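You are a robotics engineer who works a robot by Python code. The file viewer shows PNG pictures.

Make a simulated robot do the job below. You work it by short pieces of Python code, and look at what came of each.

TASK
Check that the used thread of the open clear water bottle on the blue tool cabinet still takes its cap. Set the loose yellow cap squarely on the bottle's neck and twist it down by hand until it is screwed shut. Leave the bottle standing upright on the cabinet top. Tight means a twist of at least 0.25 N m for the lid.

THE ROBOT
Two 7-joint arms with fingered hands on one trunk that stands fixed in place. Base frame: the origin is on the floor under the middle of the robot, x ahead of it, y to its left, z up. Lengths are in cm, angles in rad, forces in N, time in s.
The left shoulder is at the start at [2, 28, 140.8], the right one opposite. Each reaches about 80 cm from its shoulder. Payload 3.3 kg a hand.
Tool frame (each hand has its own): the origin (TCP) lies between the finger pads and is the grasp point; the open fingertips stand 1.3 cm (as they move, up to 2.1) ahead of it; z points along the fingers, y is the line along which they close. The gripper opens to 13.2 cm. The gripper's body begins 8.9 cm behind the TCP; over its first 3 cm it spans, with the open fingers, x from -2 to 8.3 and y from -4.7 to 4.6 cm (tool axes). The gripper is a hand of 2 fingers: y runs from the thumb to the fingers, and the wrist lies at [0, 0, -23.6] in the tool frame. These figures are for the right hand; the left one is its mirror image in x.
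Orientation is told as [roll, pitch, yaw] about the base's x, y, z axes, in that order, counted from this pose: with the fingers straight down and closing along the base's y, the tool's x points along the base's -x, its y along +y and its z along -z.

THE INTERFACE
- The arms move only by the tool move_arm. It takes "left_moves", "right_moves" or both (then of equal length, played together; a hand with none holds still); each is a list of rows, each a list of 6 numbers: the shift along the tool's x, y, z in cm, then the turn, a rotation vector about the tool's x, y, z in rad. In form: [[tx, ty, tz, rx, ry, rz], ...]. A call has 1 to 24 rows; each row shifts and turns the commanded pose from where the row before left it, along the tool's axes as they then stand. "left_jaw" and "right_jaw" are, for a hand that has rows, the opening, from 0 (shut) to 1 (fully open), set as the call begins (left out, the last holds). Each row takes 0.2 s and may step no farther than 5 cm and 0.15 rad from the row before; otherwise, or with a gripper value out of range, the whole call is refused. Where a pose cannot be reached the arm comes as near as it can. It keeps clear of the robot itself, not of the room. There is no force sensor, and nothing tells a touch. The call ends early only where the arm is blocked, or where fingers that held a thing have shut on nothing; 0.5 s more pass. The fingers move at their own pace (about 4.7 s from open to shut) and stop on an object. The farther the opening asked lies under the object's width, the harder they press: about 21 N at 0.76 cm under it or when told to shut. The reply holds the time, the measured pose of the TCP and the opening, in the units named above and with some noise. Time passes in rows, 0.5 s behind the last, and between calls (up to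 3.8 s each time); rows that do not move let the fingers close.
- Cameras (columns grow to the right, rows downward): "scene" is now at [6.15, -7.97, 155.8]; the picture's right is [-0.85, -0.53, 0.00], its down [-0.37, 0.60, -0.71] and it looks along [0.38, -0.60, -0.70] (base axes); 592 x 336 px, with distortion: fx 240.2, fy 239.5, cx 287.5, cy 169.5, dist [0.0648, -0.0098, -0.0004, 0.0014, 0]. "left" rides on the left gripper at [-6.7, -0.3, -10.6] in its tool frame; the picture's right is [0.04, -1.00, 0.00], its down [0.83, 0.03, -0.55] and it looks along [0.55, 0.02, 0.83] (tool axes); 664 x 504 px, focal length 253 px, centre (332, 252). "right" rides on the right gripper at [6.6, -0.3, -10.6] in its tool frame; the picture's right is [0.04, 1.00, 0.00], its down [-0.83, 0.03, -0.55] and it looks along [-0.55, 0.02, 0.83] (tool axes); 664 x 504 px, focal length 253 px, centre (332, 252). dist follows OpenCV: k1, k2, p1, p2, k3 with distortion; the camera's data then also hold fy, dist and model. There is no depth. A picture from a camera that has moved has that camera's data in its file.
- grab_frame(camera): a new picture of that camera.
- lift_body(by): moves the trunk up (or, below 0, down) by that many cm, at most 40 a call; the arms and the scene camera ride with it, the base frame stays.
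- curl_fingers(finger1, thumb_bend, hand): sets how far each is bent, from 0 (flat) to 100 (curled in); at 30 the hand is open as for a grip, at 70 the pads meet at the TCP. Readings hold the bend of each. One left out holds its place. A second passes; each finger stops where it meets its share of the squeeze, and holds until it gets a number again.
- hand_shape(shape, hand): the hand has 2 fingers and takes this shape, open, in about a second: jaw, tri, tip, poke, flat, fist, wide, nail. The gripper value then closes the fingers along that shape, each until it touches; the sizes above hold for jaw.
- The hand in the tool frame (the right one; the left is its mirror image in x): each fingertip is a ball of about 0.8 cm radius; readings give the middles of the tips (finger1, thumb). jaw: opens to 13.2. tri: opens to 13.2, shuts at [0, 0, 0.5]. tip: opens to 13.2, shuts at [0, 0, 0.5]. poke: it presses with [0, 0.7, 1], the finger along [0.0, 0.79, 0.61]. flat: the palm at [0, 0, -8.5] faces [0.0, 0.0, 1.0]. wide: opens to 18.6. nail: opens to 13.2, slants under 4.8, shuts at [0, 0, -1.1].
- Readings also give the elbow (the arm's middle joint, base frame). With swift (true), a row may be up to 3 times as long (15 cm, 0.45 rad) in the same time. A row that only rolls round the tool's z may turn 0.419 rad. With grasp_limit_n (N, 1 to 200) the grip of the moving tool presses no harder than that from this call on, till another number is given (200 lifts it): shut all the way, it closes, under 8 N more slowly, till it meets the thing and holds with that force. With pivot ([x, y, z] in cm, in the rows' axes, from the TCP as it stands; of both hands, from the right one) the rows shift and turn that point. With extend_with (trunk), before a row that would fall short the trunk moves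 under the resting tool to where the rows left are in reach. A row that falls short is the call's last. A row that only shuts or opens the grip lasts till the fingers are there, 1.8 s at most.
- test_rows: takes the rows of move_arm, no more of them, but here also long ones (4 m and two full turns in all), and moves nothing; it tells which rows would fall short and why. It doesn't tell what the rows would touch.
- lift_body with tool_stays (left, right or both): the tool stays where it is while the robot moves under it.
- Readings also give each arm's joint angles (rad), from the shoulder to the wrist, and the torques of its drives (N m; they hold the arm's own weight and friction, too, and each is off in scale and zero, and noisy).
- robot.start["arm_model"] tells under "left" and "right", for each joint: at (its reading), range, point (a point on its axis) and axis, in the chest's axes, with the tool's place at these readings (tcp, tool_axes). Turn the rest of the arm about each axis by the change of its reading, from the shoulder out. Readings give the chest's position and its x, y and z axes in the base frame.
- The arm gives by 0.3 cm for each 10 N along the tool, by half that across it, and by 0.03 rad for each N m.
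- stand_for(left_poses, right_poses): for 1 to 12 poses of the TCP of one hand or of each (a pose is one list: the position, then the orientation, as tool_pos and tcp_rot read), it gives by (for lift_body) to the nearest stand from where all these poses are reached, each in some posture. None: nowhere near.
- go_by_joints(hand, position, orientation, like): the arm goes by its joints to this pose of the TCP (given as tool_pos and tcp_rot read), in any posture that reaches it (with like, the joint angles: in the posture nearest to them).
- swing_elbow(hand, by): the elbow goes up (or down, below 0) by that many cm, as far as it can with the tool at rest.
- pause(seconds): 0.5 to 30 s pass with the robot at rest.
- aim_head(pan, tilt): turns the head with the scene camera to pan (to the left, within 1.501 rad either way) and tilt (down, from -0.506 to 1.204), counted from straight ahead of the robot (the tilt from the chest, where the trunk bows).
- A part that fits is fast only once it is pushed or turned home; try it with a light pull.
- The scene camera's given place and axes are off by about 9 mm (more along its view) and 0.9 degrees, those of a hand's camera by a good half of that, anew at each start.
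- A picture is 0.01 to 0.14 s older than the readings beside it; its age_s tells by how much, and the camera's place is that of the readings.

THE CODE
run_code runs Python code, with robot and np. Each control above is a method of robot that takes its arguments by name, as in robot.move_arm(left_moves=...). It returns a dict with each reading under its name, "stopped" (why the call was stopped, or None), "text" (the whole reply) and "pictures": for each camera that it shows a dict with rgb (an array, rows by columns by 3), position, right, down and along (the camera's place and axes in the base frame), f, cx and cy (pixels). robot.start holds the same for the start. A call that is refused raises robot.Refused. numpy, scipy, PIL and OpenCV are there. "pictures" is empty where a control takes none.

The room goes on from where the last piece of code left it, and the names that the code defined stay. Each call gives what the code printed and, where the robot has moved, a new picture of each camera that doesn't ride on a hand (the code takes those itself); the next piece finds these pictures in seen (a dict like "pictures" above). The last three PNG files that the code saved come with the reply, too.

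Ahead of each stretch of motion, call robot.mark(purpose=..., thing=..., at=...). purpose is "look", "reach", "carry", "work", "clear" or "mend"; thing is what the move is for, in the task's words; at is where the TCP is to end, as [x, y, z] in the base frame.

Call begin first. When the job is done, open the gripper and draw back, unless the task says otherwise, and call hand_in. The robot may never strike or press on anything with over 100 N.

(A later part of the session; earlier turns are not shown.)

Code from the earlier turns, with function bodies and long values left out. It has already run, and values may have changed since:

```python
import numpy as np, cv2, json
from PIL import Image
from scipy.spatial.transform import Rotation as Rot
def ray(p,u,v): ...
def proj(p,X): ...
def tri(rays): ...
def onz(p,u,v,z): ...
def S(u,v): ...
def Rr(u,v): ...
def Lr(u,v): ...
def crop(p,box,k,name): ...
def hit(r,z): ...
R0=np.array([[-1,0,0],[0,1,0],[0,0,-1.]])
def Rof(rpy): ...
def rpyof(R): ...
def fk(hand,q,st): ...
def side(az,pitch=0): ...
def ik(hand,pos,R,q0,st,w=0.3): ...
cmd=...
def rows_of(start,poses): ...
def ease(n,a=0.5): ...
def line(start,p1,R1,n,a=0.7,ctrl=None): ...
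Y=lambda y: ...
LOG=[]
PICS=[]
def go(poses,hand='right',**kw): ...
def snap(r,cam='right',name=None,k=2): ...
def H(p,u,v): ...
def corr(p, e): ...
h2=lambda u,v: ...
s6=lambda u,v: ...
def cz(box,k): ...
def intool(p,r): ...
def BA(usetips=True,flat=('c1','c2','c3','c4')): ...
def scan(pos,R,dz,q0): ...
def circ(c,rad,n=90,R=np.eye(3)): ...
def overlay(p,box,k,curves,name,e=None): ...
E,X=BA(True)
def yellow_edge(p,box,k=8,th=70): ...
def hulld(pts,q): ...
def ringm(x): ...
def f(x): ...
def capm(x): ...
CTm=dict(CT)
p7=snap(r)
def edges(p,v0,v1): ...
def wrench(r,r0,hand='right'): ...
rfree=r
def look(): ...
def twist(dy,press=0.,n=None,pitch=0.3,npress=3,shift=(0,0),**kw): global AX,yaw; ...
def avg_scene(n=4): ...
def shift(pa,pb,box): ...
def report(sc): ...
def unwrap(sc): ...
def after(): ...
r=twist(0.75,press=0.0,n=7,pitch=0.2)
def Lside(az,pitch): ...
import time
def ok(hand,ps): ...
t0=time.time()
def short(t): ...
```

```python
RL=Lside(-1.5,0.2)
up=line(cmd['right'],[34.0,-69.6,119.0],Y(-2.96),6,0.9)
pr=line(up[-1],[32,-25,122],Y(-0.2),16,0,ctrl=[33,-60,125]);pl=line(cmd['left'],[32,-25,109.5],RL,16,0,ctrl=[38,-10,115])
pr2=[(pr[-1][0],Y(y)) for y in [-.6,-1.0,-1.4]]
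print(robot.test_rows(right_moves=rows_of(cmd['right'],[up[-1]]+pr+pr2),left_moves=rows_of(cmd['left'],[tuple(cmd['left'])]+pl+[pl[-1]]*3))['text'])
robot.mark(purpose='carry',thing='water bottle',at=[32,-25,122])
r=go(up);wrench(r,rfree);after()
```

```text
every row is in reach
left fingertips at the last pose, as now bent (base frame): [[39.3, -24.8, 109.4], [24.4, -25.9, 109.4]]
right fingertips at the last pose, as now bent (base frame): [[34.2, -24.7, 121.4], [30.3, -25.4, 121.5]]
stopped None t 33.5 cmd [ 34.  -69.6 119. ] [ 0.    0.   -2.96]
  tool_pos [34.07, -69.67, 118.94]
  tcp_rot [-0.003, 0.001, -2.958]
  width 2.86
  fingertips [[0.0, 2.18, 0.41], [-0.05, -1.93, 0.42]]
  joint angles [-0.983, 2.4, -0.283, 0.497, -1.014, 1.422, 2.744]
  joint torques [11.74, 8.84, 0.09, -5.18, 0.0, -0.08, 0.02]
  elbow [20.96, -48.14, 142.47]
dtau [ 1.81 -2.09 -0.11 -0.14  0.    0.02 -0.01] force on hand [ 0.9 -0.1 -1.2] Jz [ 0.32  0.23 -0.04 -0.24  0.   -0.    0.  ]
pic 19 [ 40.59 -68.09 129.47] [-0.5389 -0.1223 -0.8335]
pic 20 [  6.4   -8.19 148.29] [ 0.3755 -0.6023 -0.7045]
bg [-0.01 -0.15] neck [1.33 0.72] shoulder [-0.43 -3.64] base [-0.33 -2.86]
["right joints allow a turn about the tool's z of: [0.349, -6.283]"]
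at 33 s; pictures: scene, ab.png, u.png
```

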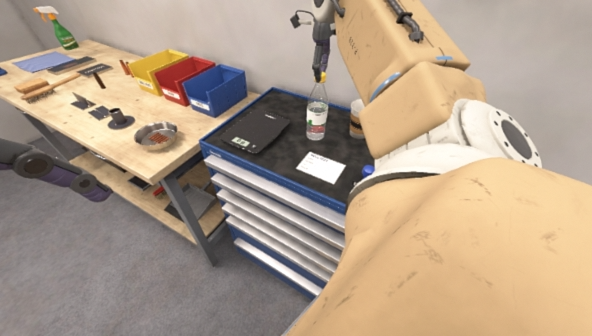

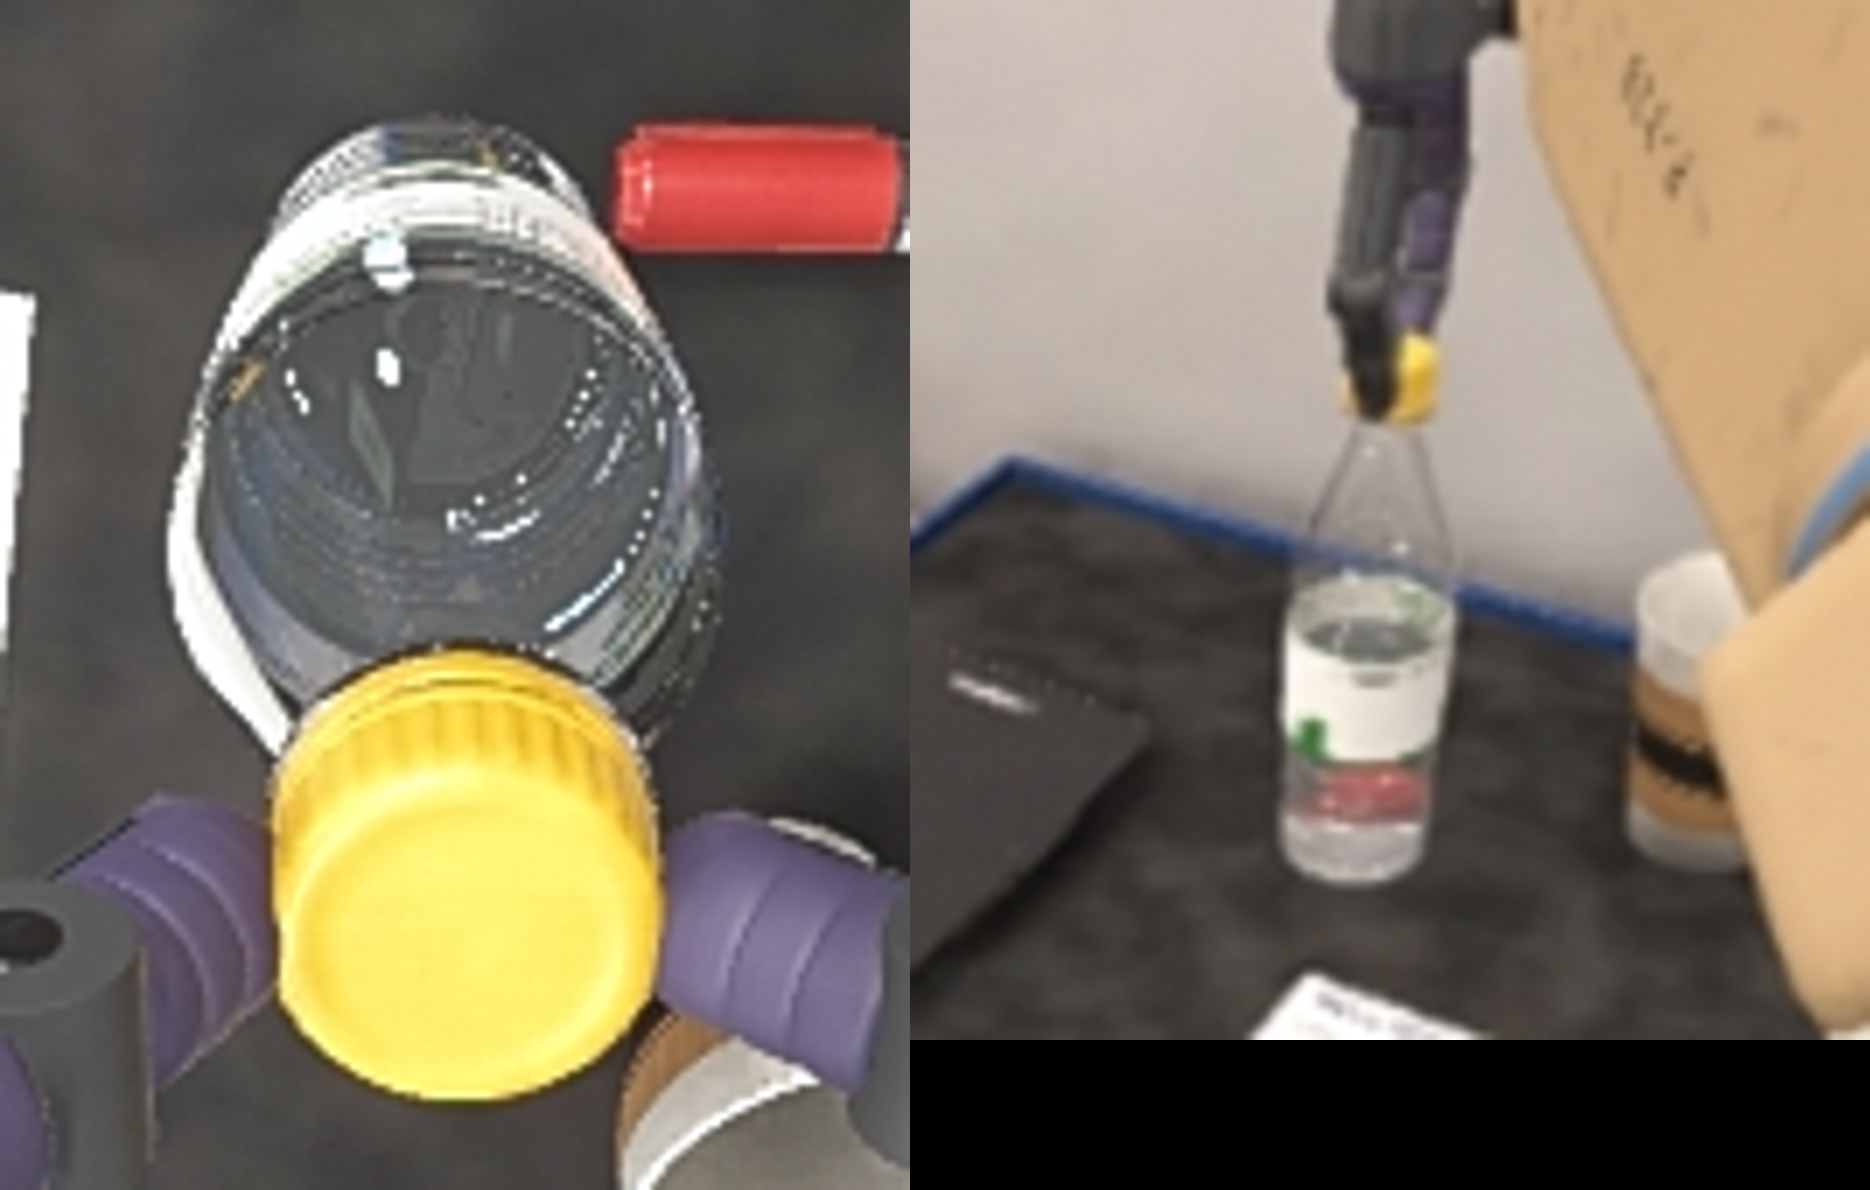

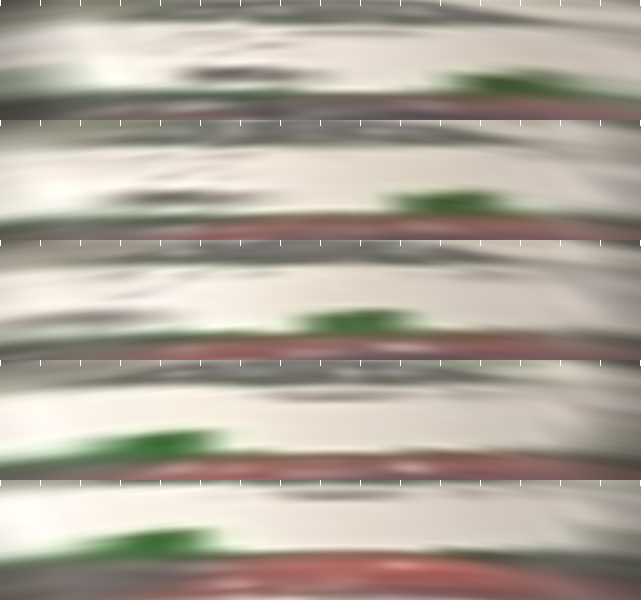

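```python
def line2(start,p1,R1,n,ap,ar,ctrl=None):
    return [(a[0],b[1]) for a,b in zip(line(start,p1,R1,n,ap,ctrl),line(start,p1,R1,n,ar,ctrl))]
def go2(pl,pr,**kw):
    r=robot.move_arm(left_moves=rows_of(cmd['left'],pl),right_moves=rows_of(cmd['right'],pr),**kw)
    cmd['left']=[np.array(pl[-1][0],float),pl[-1][1]];cmd['right']=[np.array(pr[-1][0],float),pr[-1][1]];LOG.append(r);print(r['stopped']);print(r['text']);return r
pr=line2(cmd['right'],[32.4,-30.5,122],Y(-0.35),24,1,0.55,ctrl=[33.5,-62,124]);pl=line(cmd['left'],[32,-25,109.5],RL,24,0.9,ctrl=[38,-10,115])
t=robot.test_rows(right_moves=rows_of(cmd['right'],pr),left_moves=rows_of(cmd['left'],pl))['text'];print(t)
if t.startswith('every'):
    robot.mark(purpose='carry',thing='water bottle',at=[32,-25,122])
    r=go2(pl,pr,left_jaw=0.75)
    pL=snap(r,'left');pR=snap(r)
```

```text
every row is in reach
left fingertips at the last pose, as now bent (base frame): [[39.2, -24.8, 109.5], [24.4, -25.9, 109.5]]
right fingertips at the last pose, as now bent (base frame): [[33.2, -28.5, 121.5], [31.8, -32.3, 121.5]]
None
t: 39.5
left_tool_pos: [32.01, -24.73, 109.58]
left_tcp_rot: [0.007, -1.367, -1.511]
left_width: 9.63
left_shape: jaw
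left_bend: [40.0, 41.0]
left_fingertips: [[0.04, 5.71, 0.55], [0.04, -5.74, 0.52]]
left_joint angles: [1.559, -0.264, -2.442, 1.456, 0.639, -0.236, -3.021]
left_joint torques: [12.37, -0.33, 5.09, -0.04, 1.41, -0.06, 0.05]
left_elbow: [29.96, 18.74, 130.99]
right_tool_pos: [32.41, -30.53, 121.88]
right_tcp_rot: [0.003, 0.006, -0.354]
right_width: 2.86
right_shape: jaw
right_bend: [62.0, 63.0]
right_fingertips: [[0.0, 2.18, 0.41], [-0.05, -1.93, 0.42]]
right_joint angles: [-0.443, 2.512, 0.777, 2.07, -1.162, 0.735, 1.588]
right_joint torques: [9.6, 4.07, 4.29, -3.71, 0.09, -0.07, 0.04]
right_elbow: [14.62, -43.5, 154.93]
left joints allow a turn about the tool's z of: [0.0, -5.585]
right joints allow a turn about the tool's z of: [1.396, -4.538]
trunk travel left (down, up): [-61.5, 14.6]
chest position: [0.55, -0.25, 133.52]
chest axes: [[1.0, 0.0, -0.0072], [0.0, 1.0, 0.0019], [0.0072, -0.0019, 1.0]]
head pan, tilt: [-1.012, 0.777]
pic 21 [ 31.14 -15.88 118.33] [ 0.0708 -0.701  -0.7097]
pic 22 [ 26.15 -28.49 132.42] [ 0.5228 -0.1671 -0.836 ]
at 40 s; pictures: scene, left.png, right.png
```

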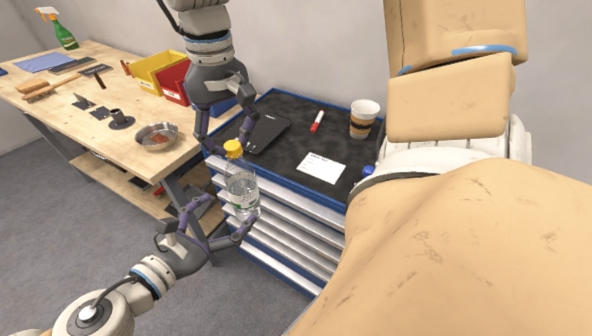

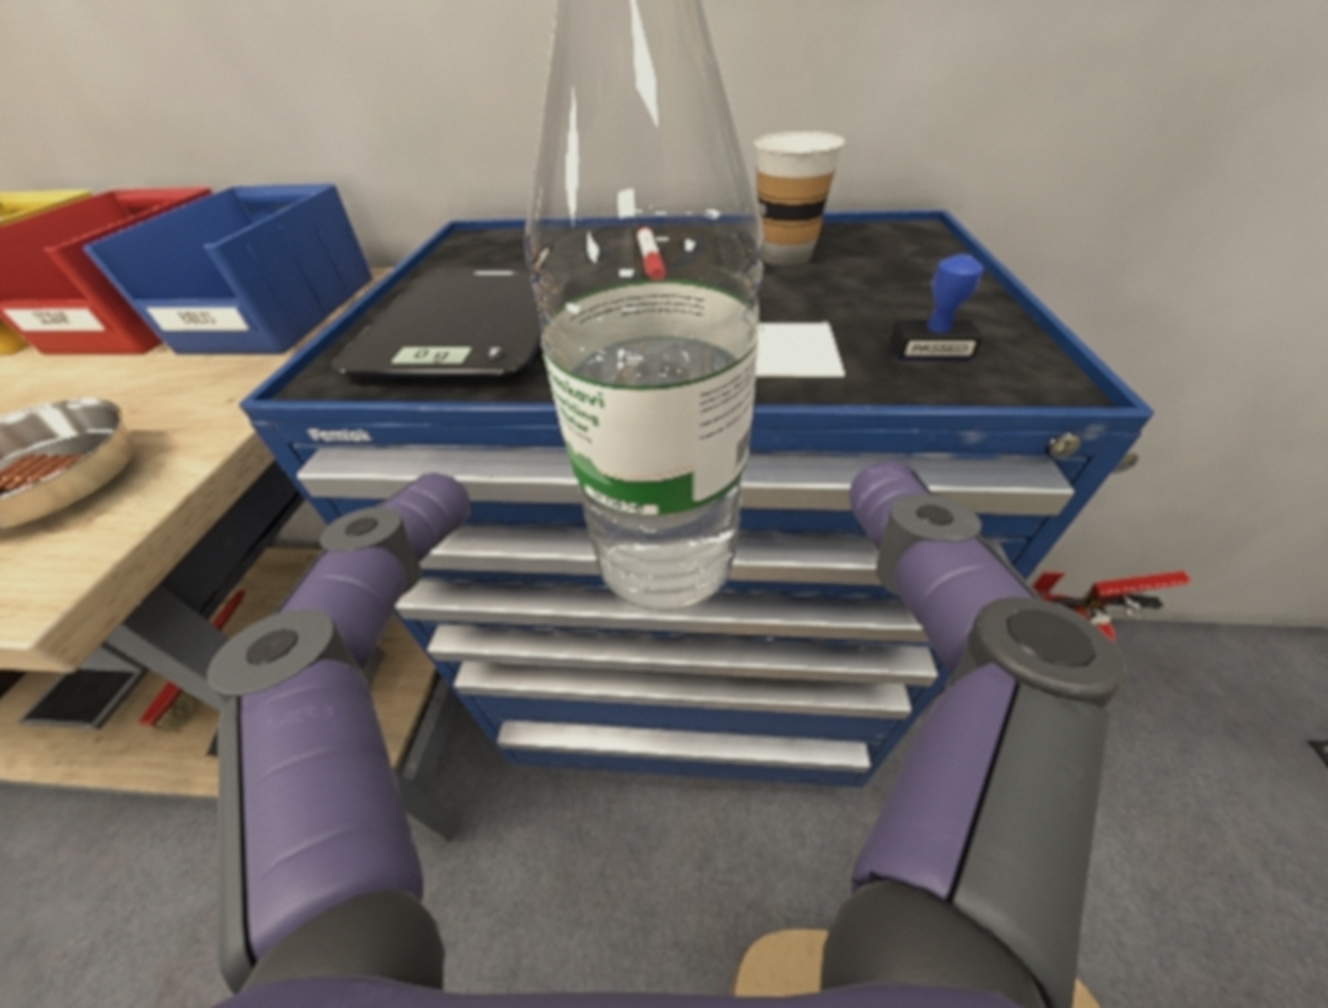

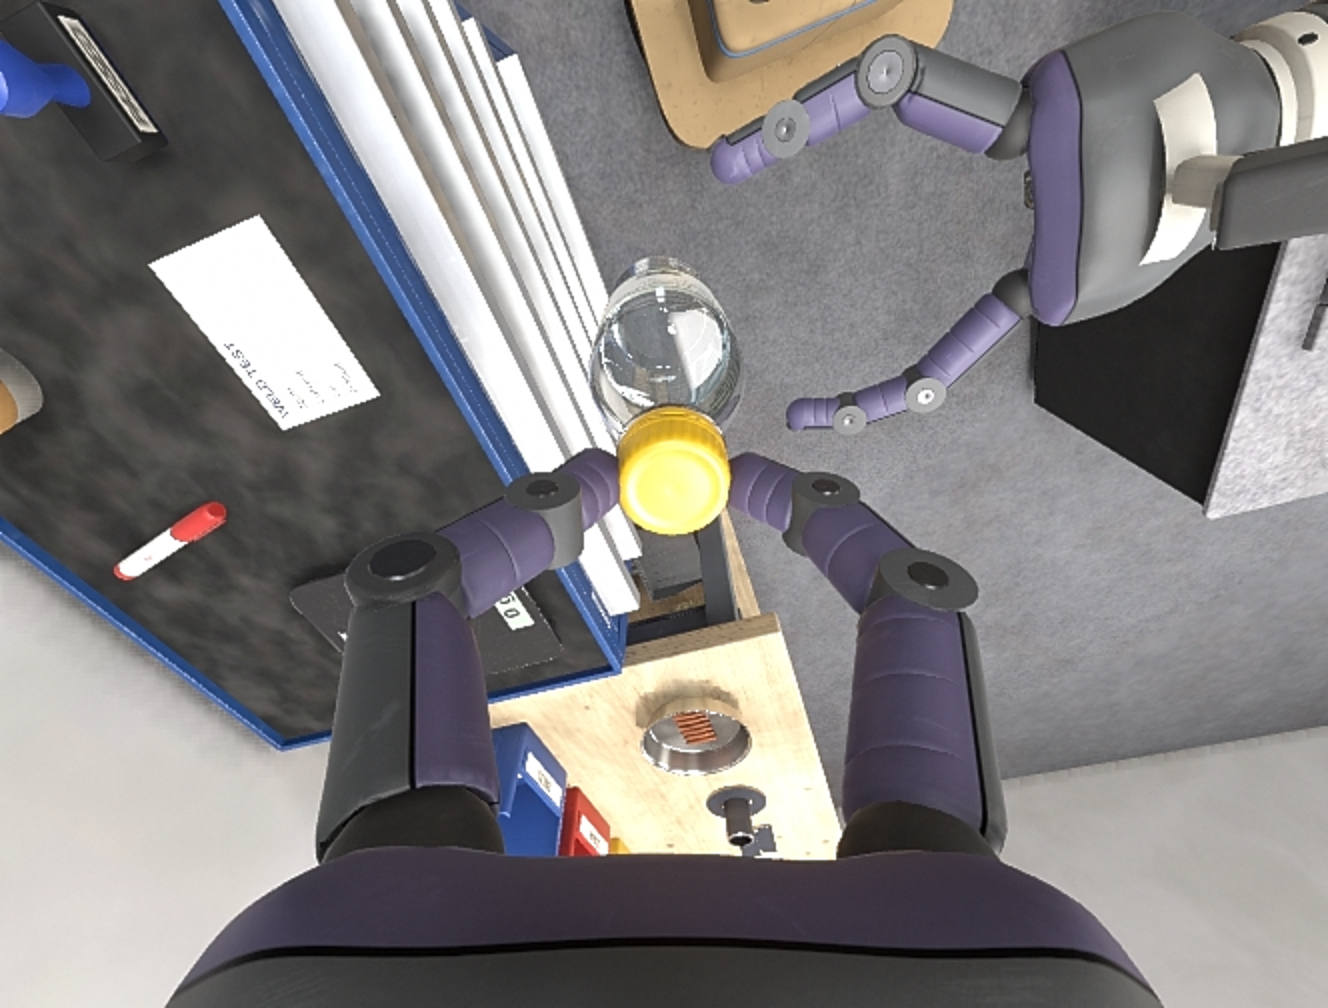

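```python
Rl=Rof(r['left_tcp_rot']);T=np.array(r['left_fingertips'])@Rl.T+r['left_tool_pos'];print(T,T.mean(0))
c=corr(pR,E['r']);Tm=np.array([onz(c,*h2(802,413),109.47),onz(c,*h2(730,163),109.47)]);print(Tm,Tm.mean(0))
Rr_=Rof(r['right_tcp_rot']);cap=np.array(r['right_tool_pos'])+Rr_@[0,.12,0];print(cap)
overlay(pR,(270,50,440,280),5,[circ([cap[0],cap[1],113.3],3.1),circ([cap[0],cap[1],101.5],3.0),circ(T[0],.8),circ(T[1],.8)],'a.png')
overlay(pL,(190,60,470,320),4,[circ([cap[0],cap[1],113.3],3.1),circ([cap[0],cap[1],101.5],3.0),circ([cap[0],cap[1],109.47],3.1),circ(T[0],.8),circ(T[1],.8)],'b.png',E['l'])
```

```text
[[ 37.74286256 -24.87903316 109.43760622]
 [ 26.31633216 -25.6123134  109.42745642]] [ 32.02959736 -25.24567328 109.43253132]
[[ 37.51 -24.83 109.47]
 [ 26.15 -25.71 109.47]] [ 31.83 -25.27 109.47]
[ 32.45160014 -30.41744202 121.88035999]
at 40 s; pictures: a.png, b.png
```

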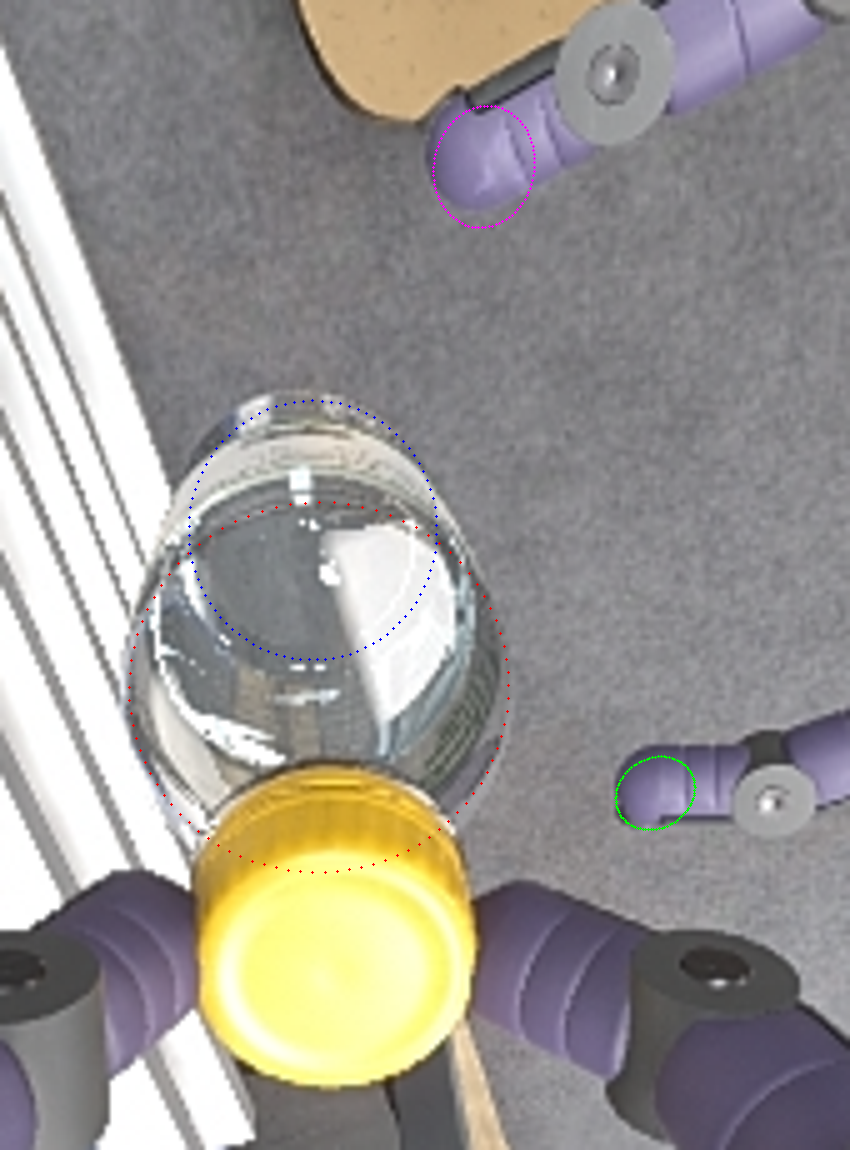

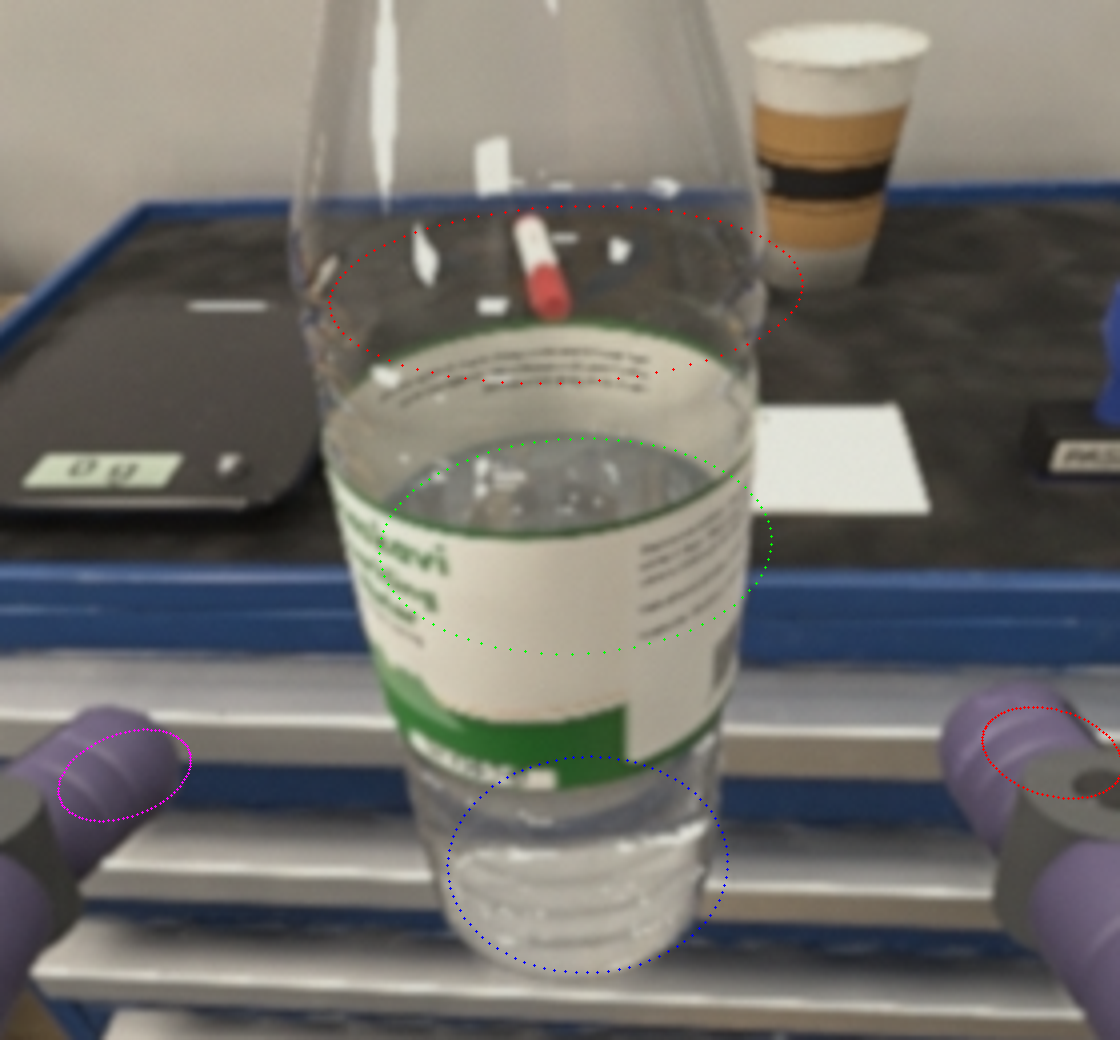

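```python
OFF=np.array([0.0,0.15,0]);AX=cmd['right'][0]+cmd['right'][1]@OFF+[-0.5,5.3,0];yaw=-0.05
ps=line(cmd['right'],AX-Y(yaw)@OFF,Y(yaw),7,1)
t=robot.test_rows(right_moves=rows_of(cmd['right'],ps+[(ps[-1][0],Y(y)) for y in [-.4,-.8,-1.2]]))['text'];print(t)
assert t.startswith('every')
r=go(ps)
pR=snap(r,name='r0.png');crop(pR,(230,50,480,280),5,'r0.png')
robot.mark(purpose='reach',thing='water bottle',at=[32,-25,109.5])
r=go([tuple(cmd['left'])],hand='left',left_jaw=0.0);print(r['text'])
rhold=r
pL1=snap(r,'left');pR1=snap(r);crop(pR1,(230,50,480,280),5,'right.png')
```

```text
every row is in reach
right fingertips at the last pose, as now bent (base frame): [[34.0, -24.5, 121.5], [30.2, -26.0, 121.5]]
stopped None t 41.3 cmd [ 31.94 -25.21 122.  ] [ 0.    0.   -0.05]
  tool_pos [31.96, -25.27, 121.88]
  tcp_rot [0.003, -0.001, -0.052]
  width 2.86
  fingertips [[0.0, 2.18, 0.41], [-0.05, -1.93, 0.42]]
  joint angles [-0.606, 2.555, 1.079, 2.082, -1.269, 0.716, 1.461]
  joint torques [9.33, 3.22, 4.42, -3.93, 0.15, 0.02, 0.06]
  elbow [17.77, -42.21, 153.64]
pic 23 [ 25.25 -25.01 132.47] [ 0.5533 -0.004  -0.8329]
stopped None t 43.7 cmd [ 32.  -25.  109.5] [-0.    -1.371 -1.5  ]
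  tool_pos [32.01, -24.74, 109.57]
  tcp_rot [0.006, -1.369, -1.507]
  width 5.48
  fingertips [[0.01, 3.28, 0.49], [0.08, -3.82, 0.41]]
  joint angles [1.562, -0.264, -2.44, 1.457, 0.635, -0.237, -3.019]
  joint torques [12.37, -0.67, 5.15, -0.32, 1.35, -0.17, 0.06]
  elbow [29.96, 18.74, 130.99]
t: 43.7
left_tool_pos: [32.01, -24.74, 109.57]
left_tcp_rot: [0.006, -1.369, -1.507]
left_width: 5.48
left_shape: jaw
left_bend: [55.0, 52.0]
left_fingertips: [[0.01, 3.28, 0.49], [0.08, -3.82, 0.41]]
left_joint angles: [1.562, -0.264, -2.44, 1.457, 0.635, -0.237, -3.019]
left_joint torques: [12.37, -0.67, 5.15, -0.32, 1.35, -0.17, 0.06]
left_elbow: [29.96, 18.74, 130.99]
right_tool_pos: [31.97, -25.26, 121.89]
right_tcp_rot: [0.003, -0.001, -0.052]
right_width: 2.85
right_shape: jaw
right_bend: [62.0, 63.0]
right_fingertips: [[0.0, 2.18, 0.41], [-0.05, -1.93, 0.42]]
right_joint angles: [-0.606, 2.555, 1.079, 2.082, -1.267, 0.716, 1.461]
right_joint torques: [9.57, 2.2, 4.38, -3.65, -0.01, -0.04, 0.05]
right_elbow: [17.64, -42.37, 153.65]
left joints allow a turn about the tool's z of: [0.0, -5.585]
trunk travel left (down, up): [-61.5, 14.6]
chest position: [0.55, -0.18, 133.26]
chest axes: [[1.0, 0.0, -0.0074], [0.0, 1.0, 0.0017], [0.0074, -0.0017, 1.0]]
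head pan, tilt: [-1.012, 0.777]
pic 24 [ 31.15 -15.88 118.33] [ 0.0701 -0.701  -0.7098]
pic 25 [ 25.26 -25.01 132.48] [ 0.553  -0.0032 -0.8331]
at 44 s; pictures: scene, r0.png, left.png, right.png
```

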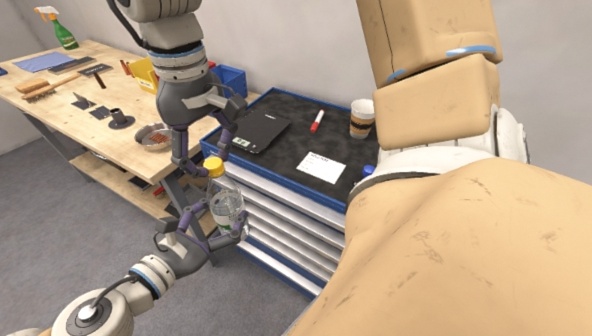

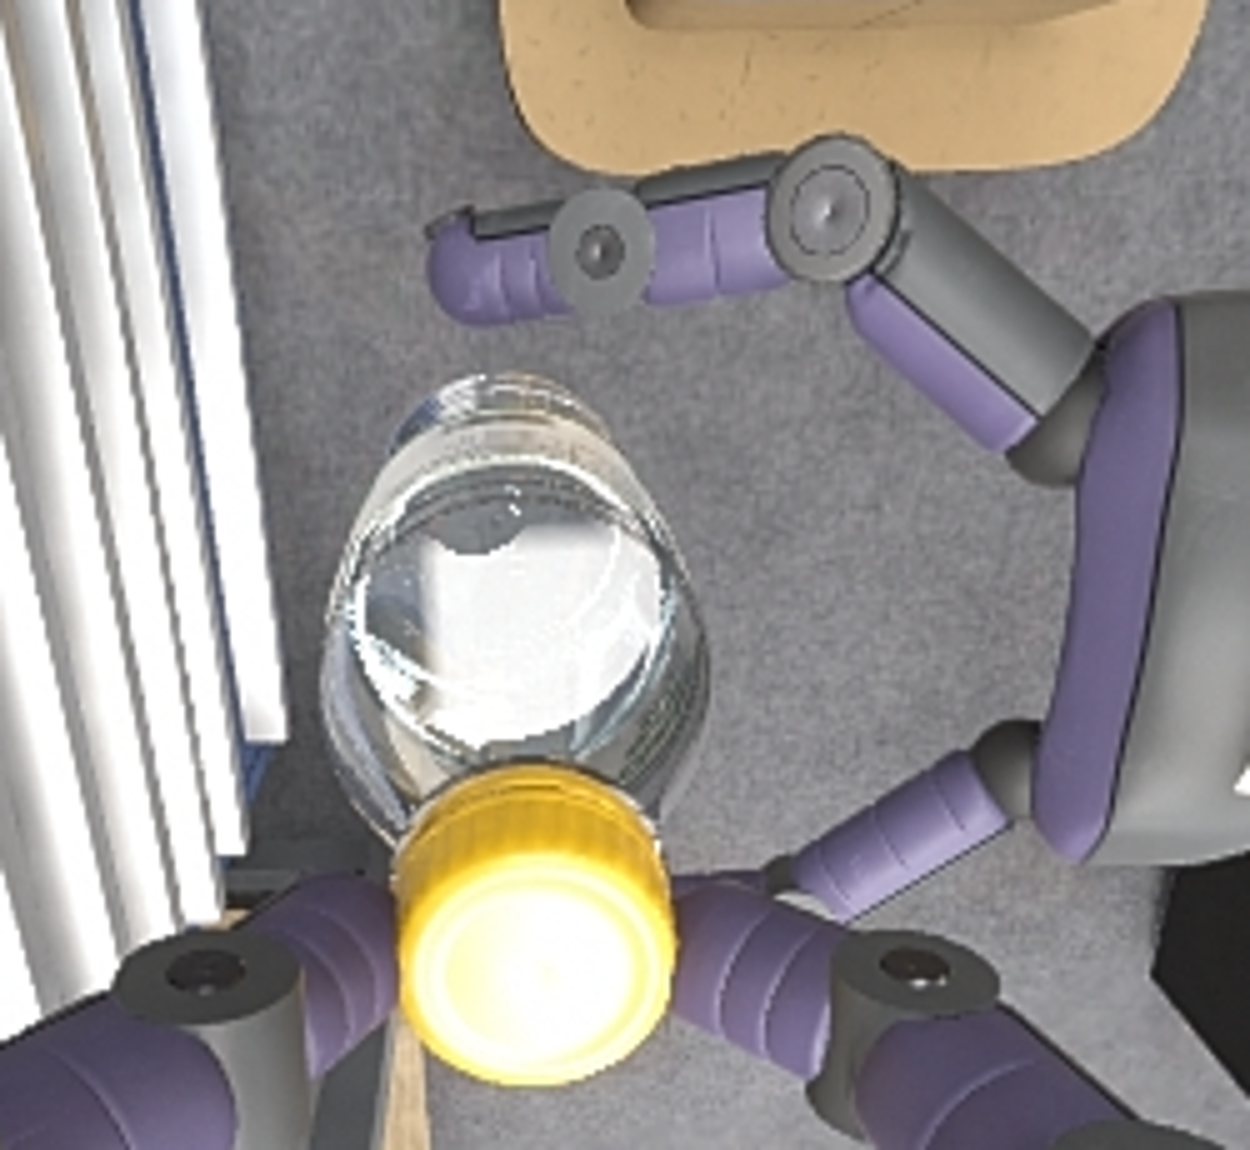

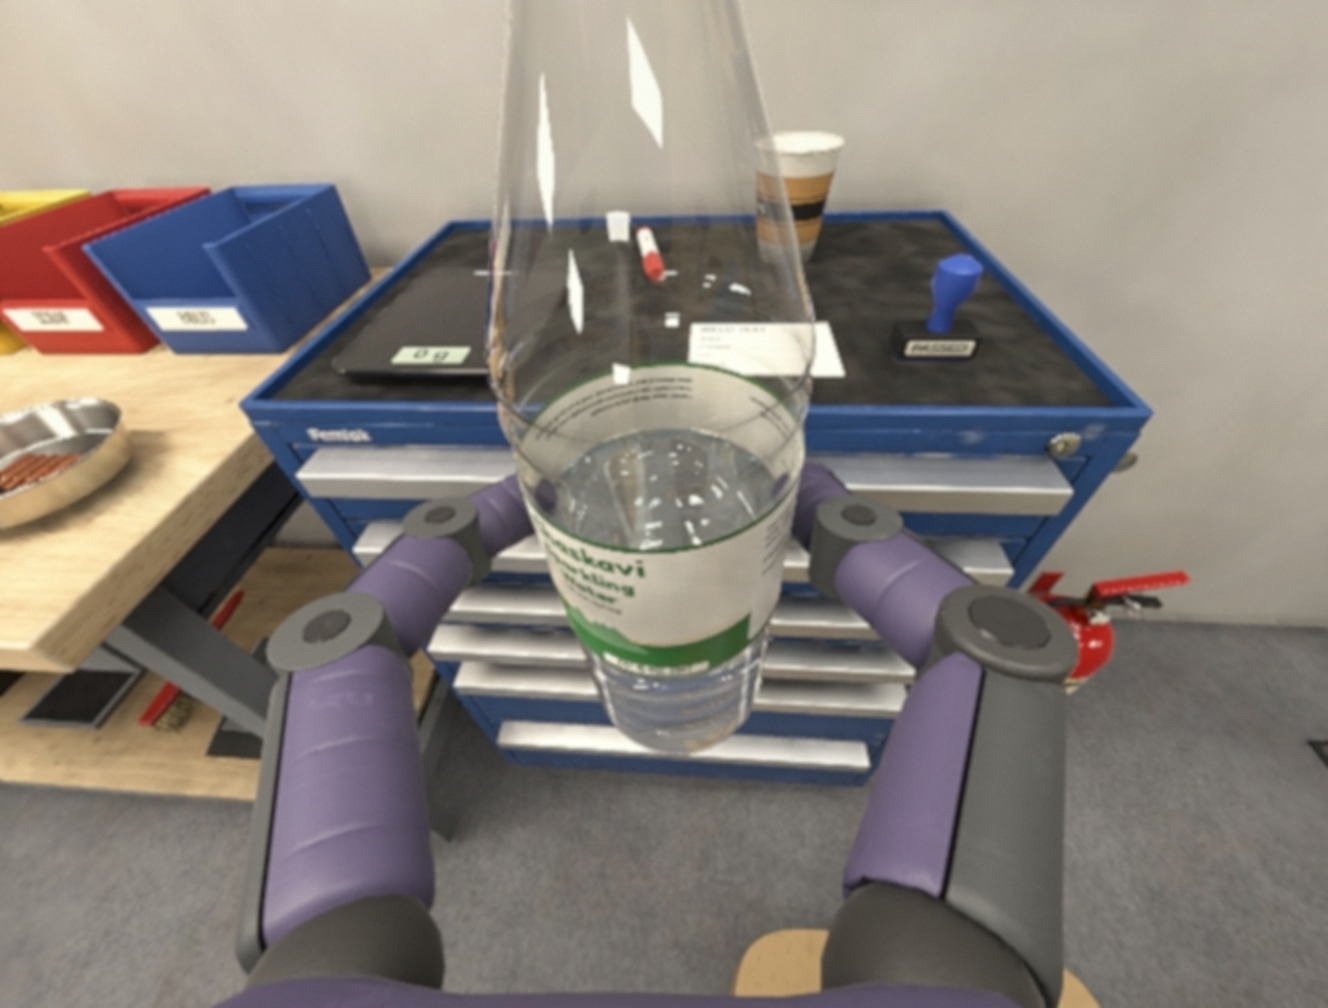

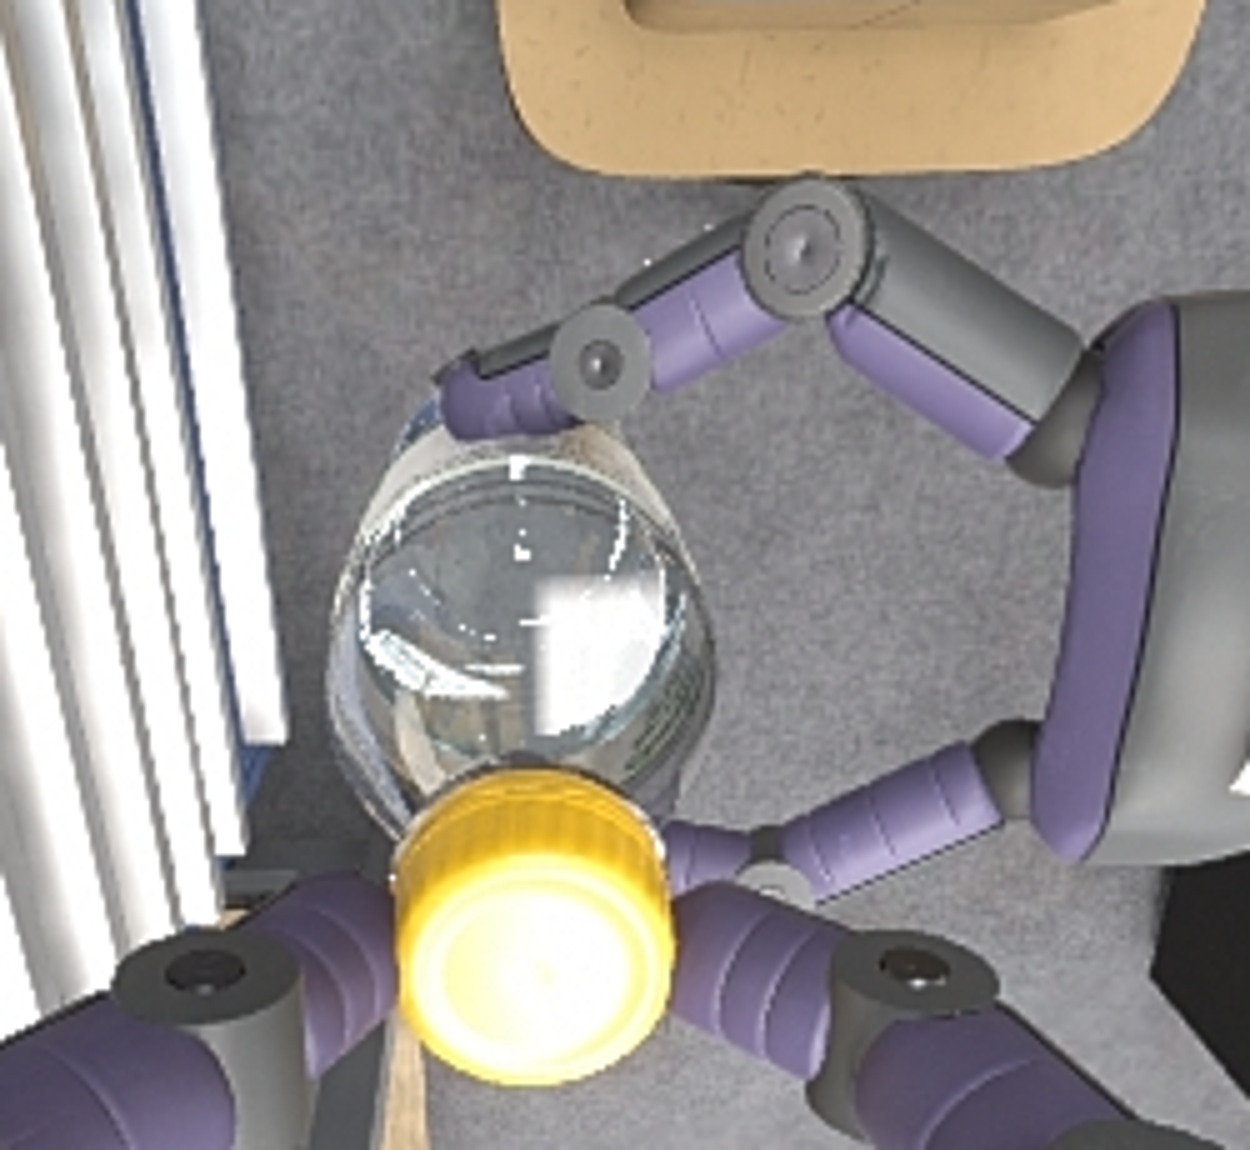

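```python
rfree=rhold
def look2():
    a=robot.grab_frame(camera='left')['pictures']['left'];b=robot.grab_frame(camera='right')['pictures']['right'];c=robot.grab_frame(camera='scene')['pictures']['scene']
    A=Image.fromarray(a['rgb']).crop((220,170,440,390)).resize((880,880),Image.BICUBIC);B=Image.fromarray(b['rgb']).crop((260,104,410,280)).resize((750,880),Image.BICUBIC)
    C=Image.new('RGB',(1630,880));C.paste(A,(0,0));C.paste(B,(880,0));return C,(a,b,c)
im,L0=look2();im.save('t0.png')
robot.mark(purpose='work',thing='yellow cap on the bottle',at=[31.9,-25.2,122])
r=twist(0.3,n=4,pitch=0.2);print(r['left_joint torques'],r['left_width'])
im,L1=look2();im.save('t1.png')
```

```text
stopped None t 44.9 cmd [ 31.9  -25.2  121.99] [ 0.    0.   -0.35]
  tool_pos [31.94, -25.16, 121.86]
  tcp_rot [0.005, 0.0, -0.346]
  width 2.9
  fingertips [[0.0, 2.18, 0.41], [-0.05, -1.93, 0.42]]
  joint angles [-0.609, 2.55, 1.087, 2.089, -1.272, 0.712, 1.763]
  joint torques [9.21, 3.16, 4.12, -3.95, -0.16, 0.03, 0.37]
  elbow [17.95, -42.35, 153.75]
yaw -0.35 lag 0.004 turned 3.55
dtau [-0.36  0.96 -0.26 -0.3  -0.15  0.07  0.32] force on hand [ 0.2 -0.3  0.7] Jz [ 0.29 -0.02  0.18 -0.15  0.   -0.    0.  ]
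[12.52, 0.05, 5.54, -0.92, 1.65, -0.54, 0.11] 5.47
at 45 s; pictures: scene, t0.png, t1.png
```

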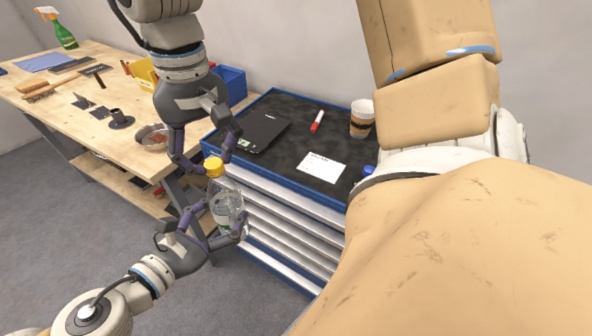

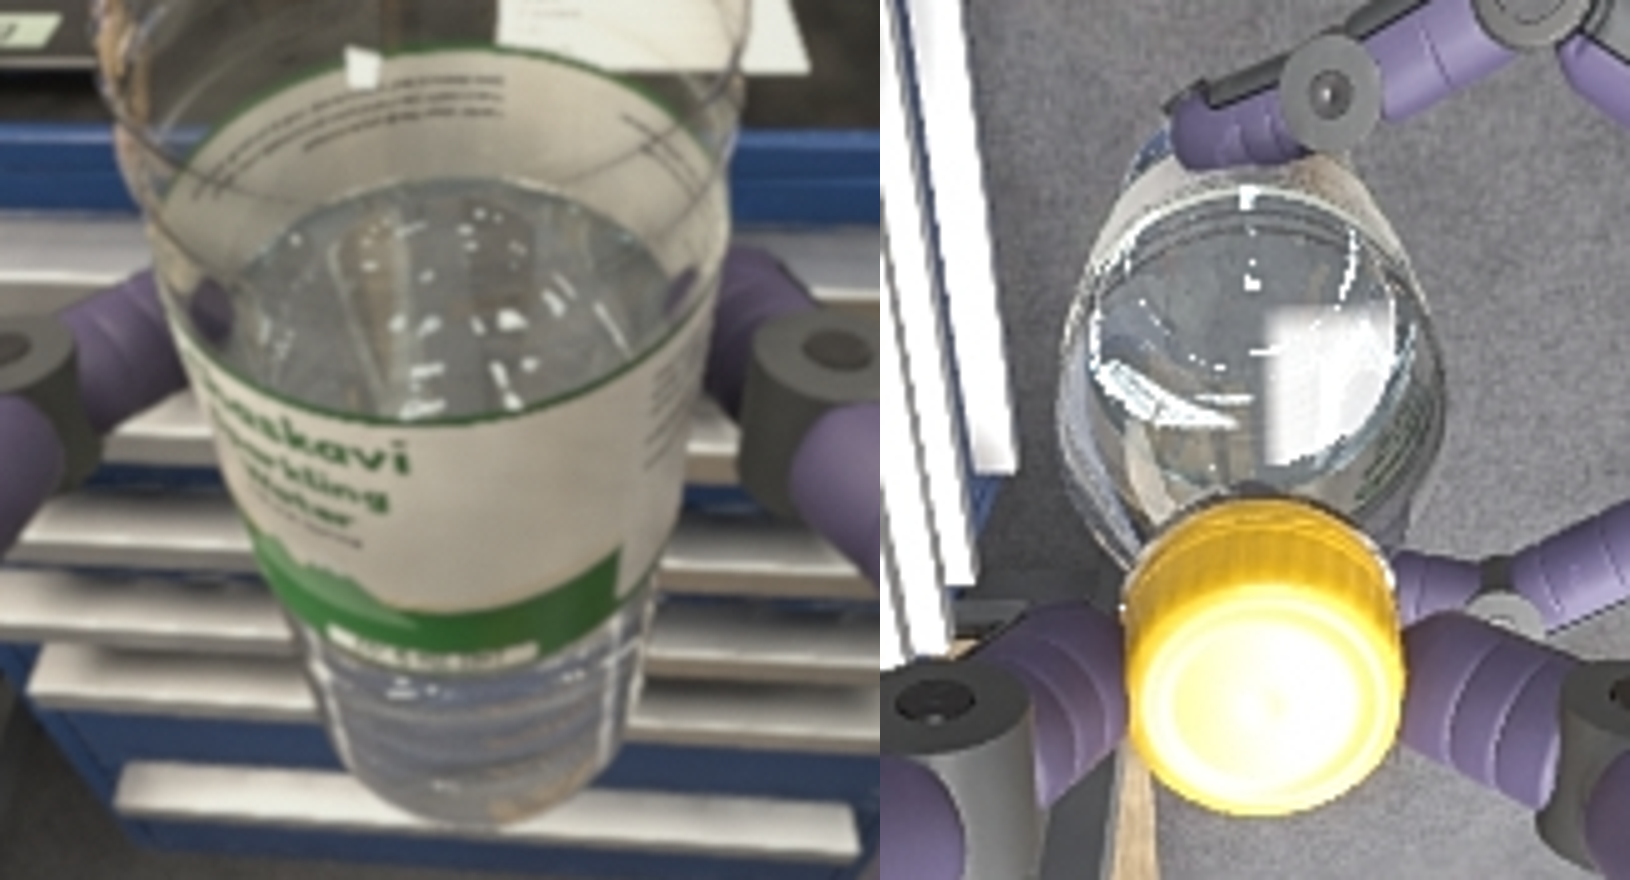

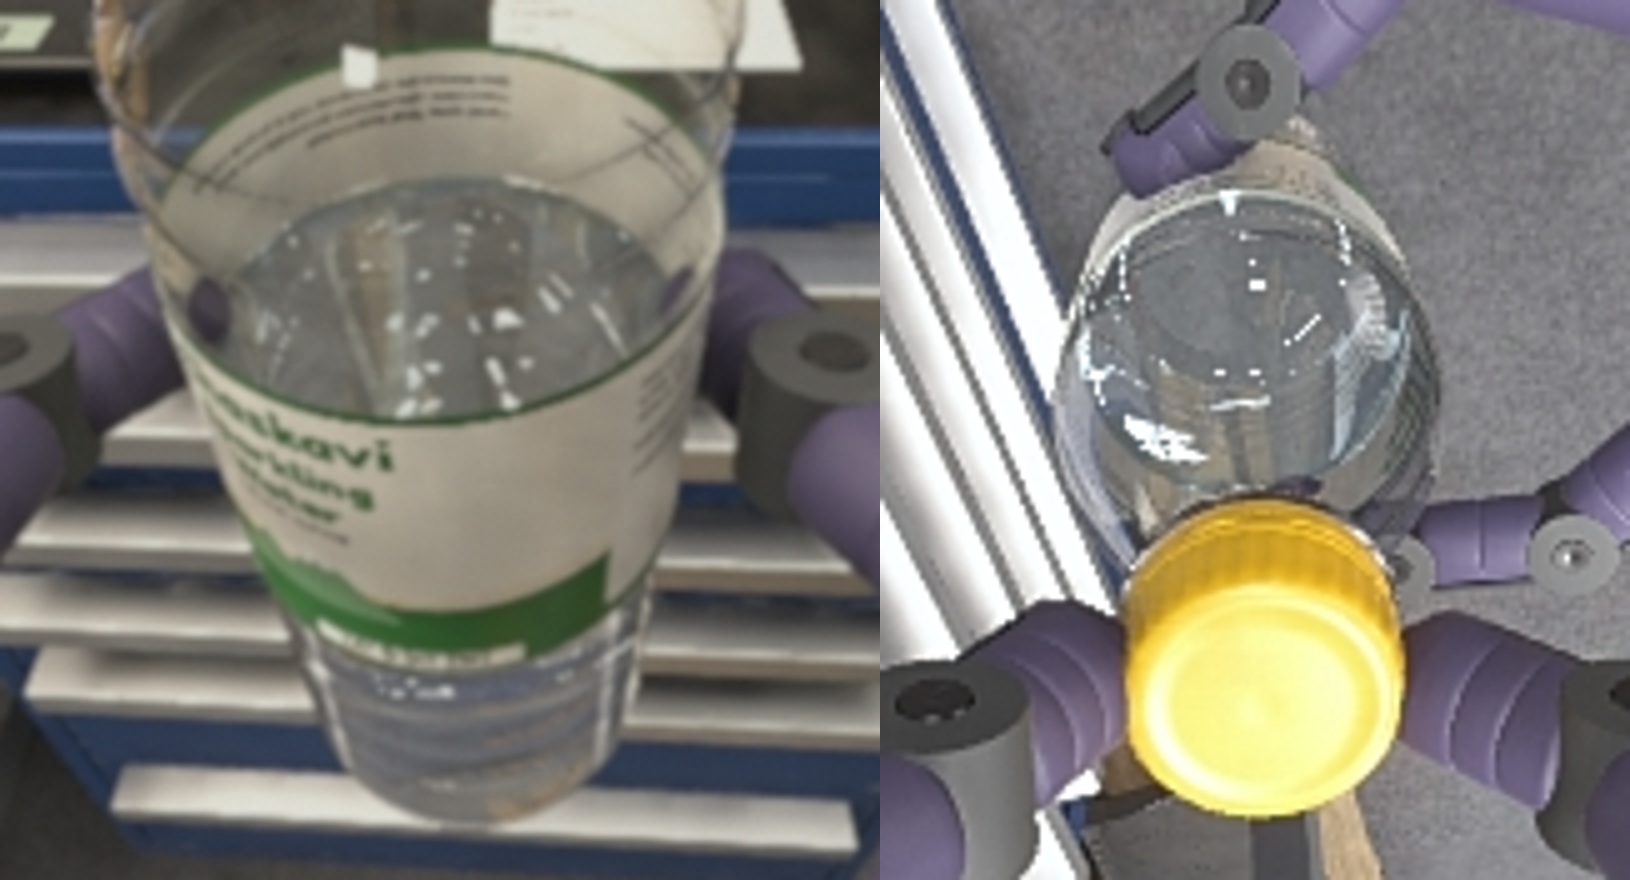

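```python
r=twist(0.2,n=3,pitch=0.1);print(r['left_joint torques'],r['left_width'])
im,L2=look2();im.save('t2.png')
def ribs(p):
    c=corr(CTm,E['r']);z,a=np.meshgrid(np.linspace(1.9,0.1,100),np.radians(np.linspace(-75,75,1201)),indexing='ij')
    u=proj(c,np.stack([1.56*np.cos(a).ravel(),.06+1.56*np.sin(a).ravel(),z.ravel()],1)).reshape(100,1201,2).astype(np.float32)
    return cv2.remap(p['rgb'],u[...,0],u[...,1],cv2.INTER_CUBIC)
Image.fromarray(np.vstack([ribs(p) for p in [p7,PICS[19],L0[1],L1[1],L2[1]]])).save('ribs.png')
```

```text
stopped None t 45.9 cmd [ 31.87 -25.19 121.99] [ 0.    0.   -0.55]
  tool_pos [31.97, -25.14, 121.86]
  tcp_rot [0.006, 0.0, -0.548]
  width 2.84
  fingertips [[0.0, 2.18, 0.41], [-0.05, -1.93, 0.42]]
  joint angles [-0.613, 2.548, 1.091, 2.087, -1.276, 0.71, 1.962]
  joint torques [8.7, 2.32, 3.93, -3.59, -0.21, 0.36, 0.29]
  elbow [17.79, -42.18, 153.53]
yaw -0.55 lag 0.002 turned 3.75
dtau [-0.87  0.12 -0.45  0.06 -0.2   0.4   0.24] force on hand [ 1.6 -0.1  1.2] Jz [ 0.29 -0.02  0.18 -0.15  0.   -0.    0.  ]
[13.08, 0.24, 5.21, -1.01, 1.48, -0.69, 0.24] 5.43
at 46 s; pictures: scene, t2.png, ribs.png
```

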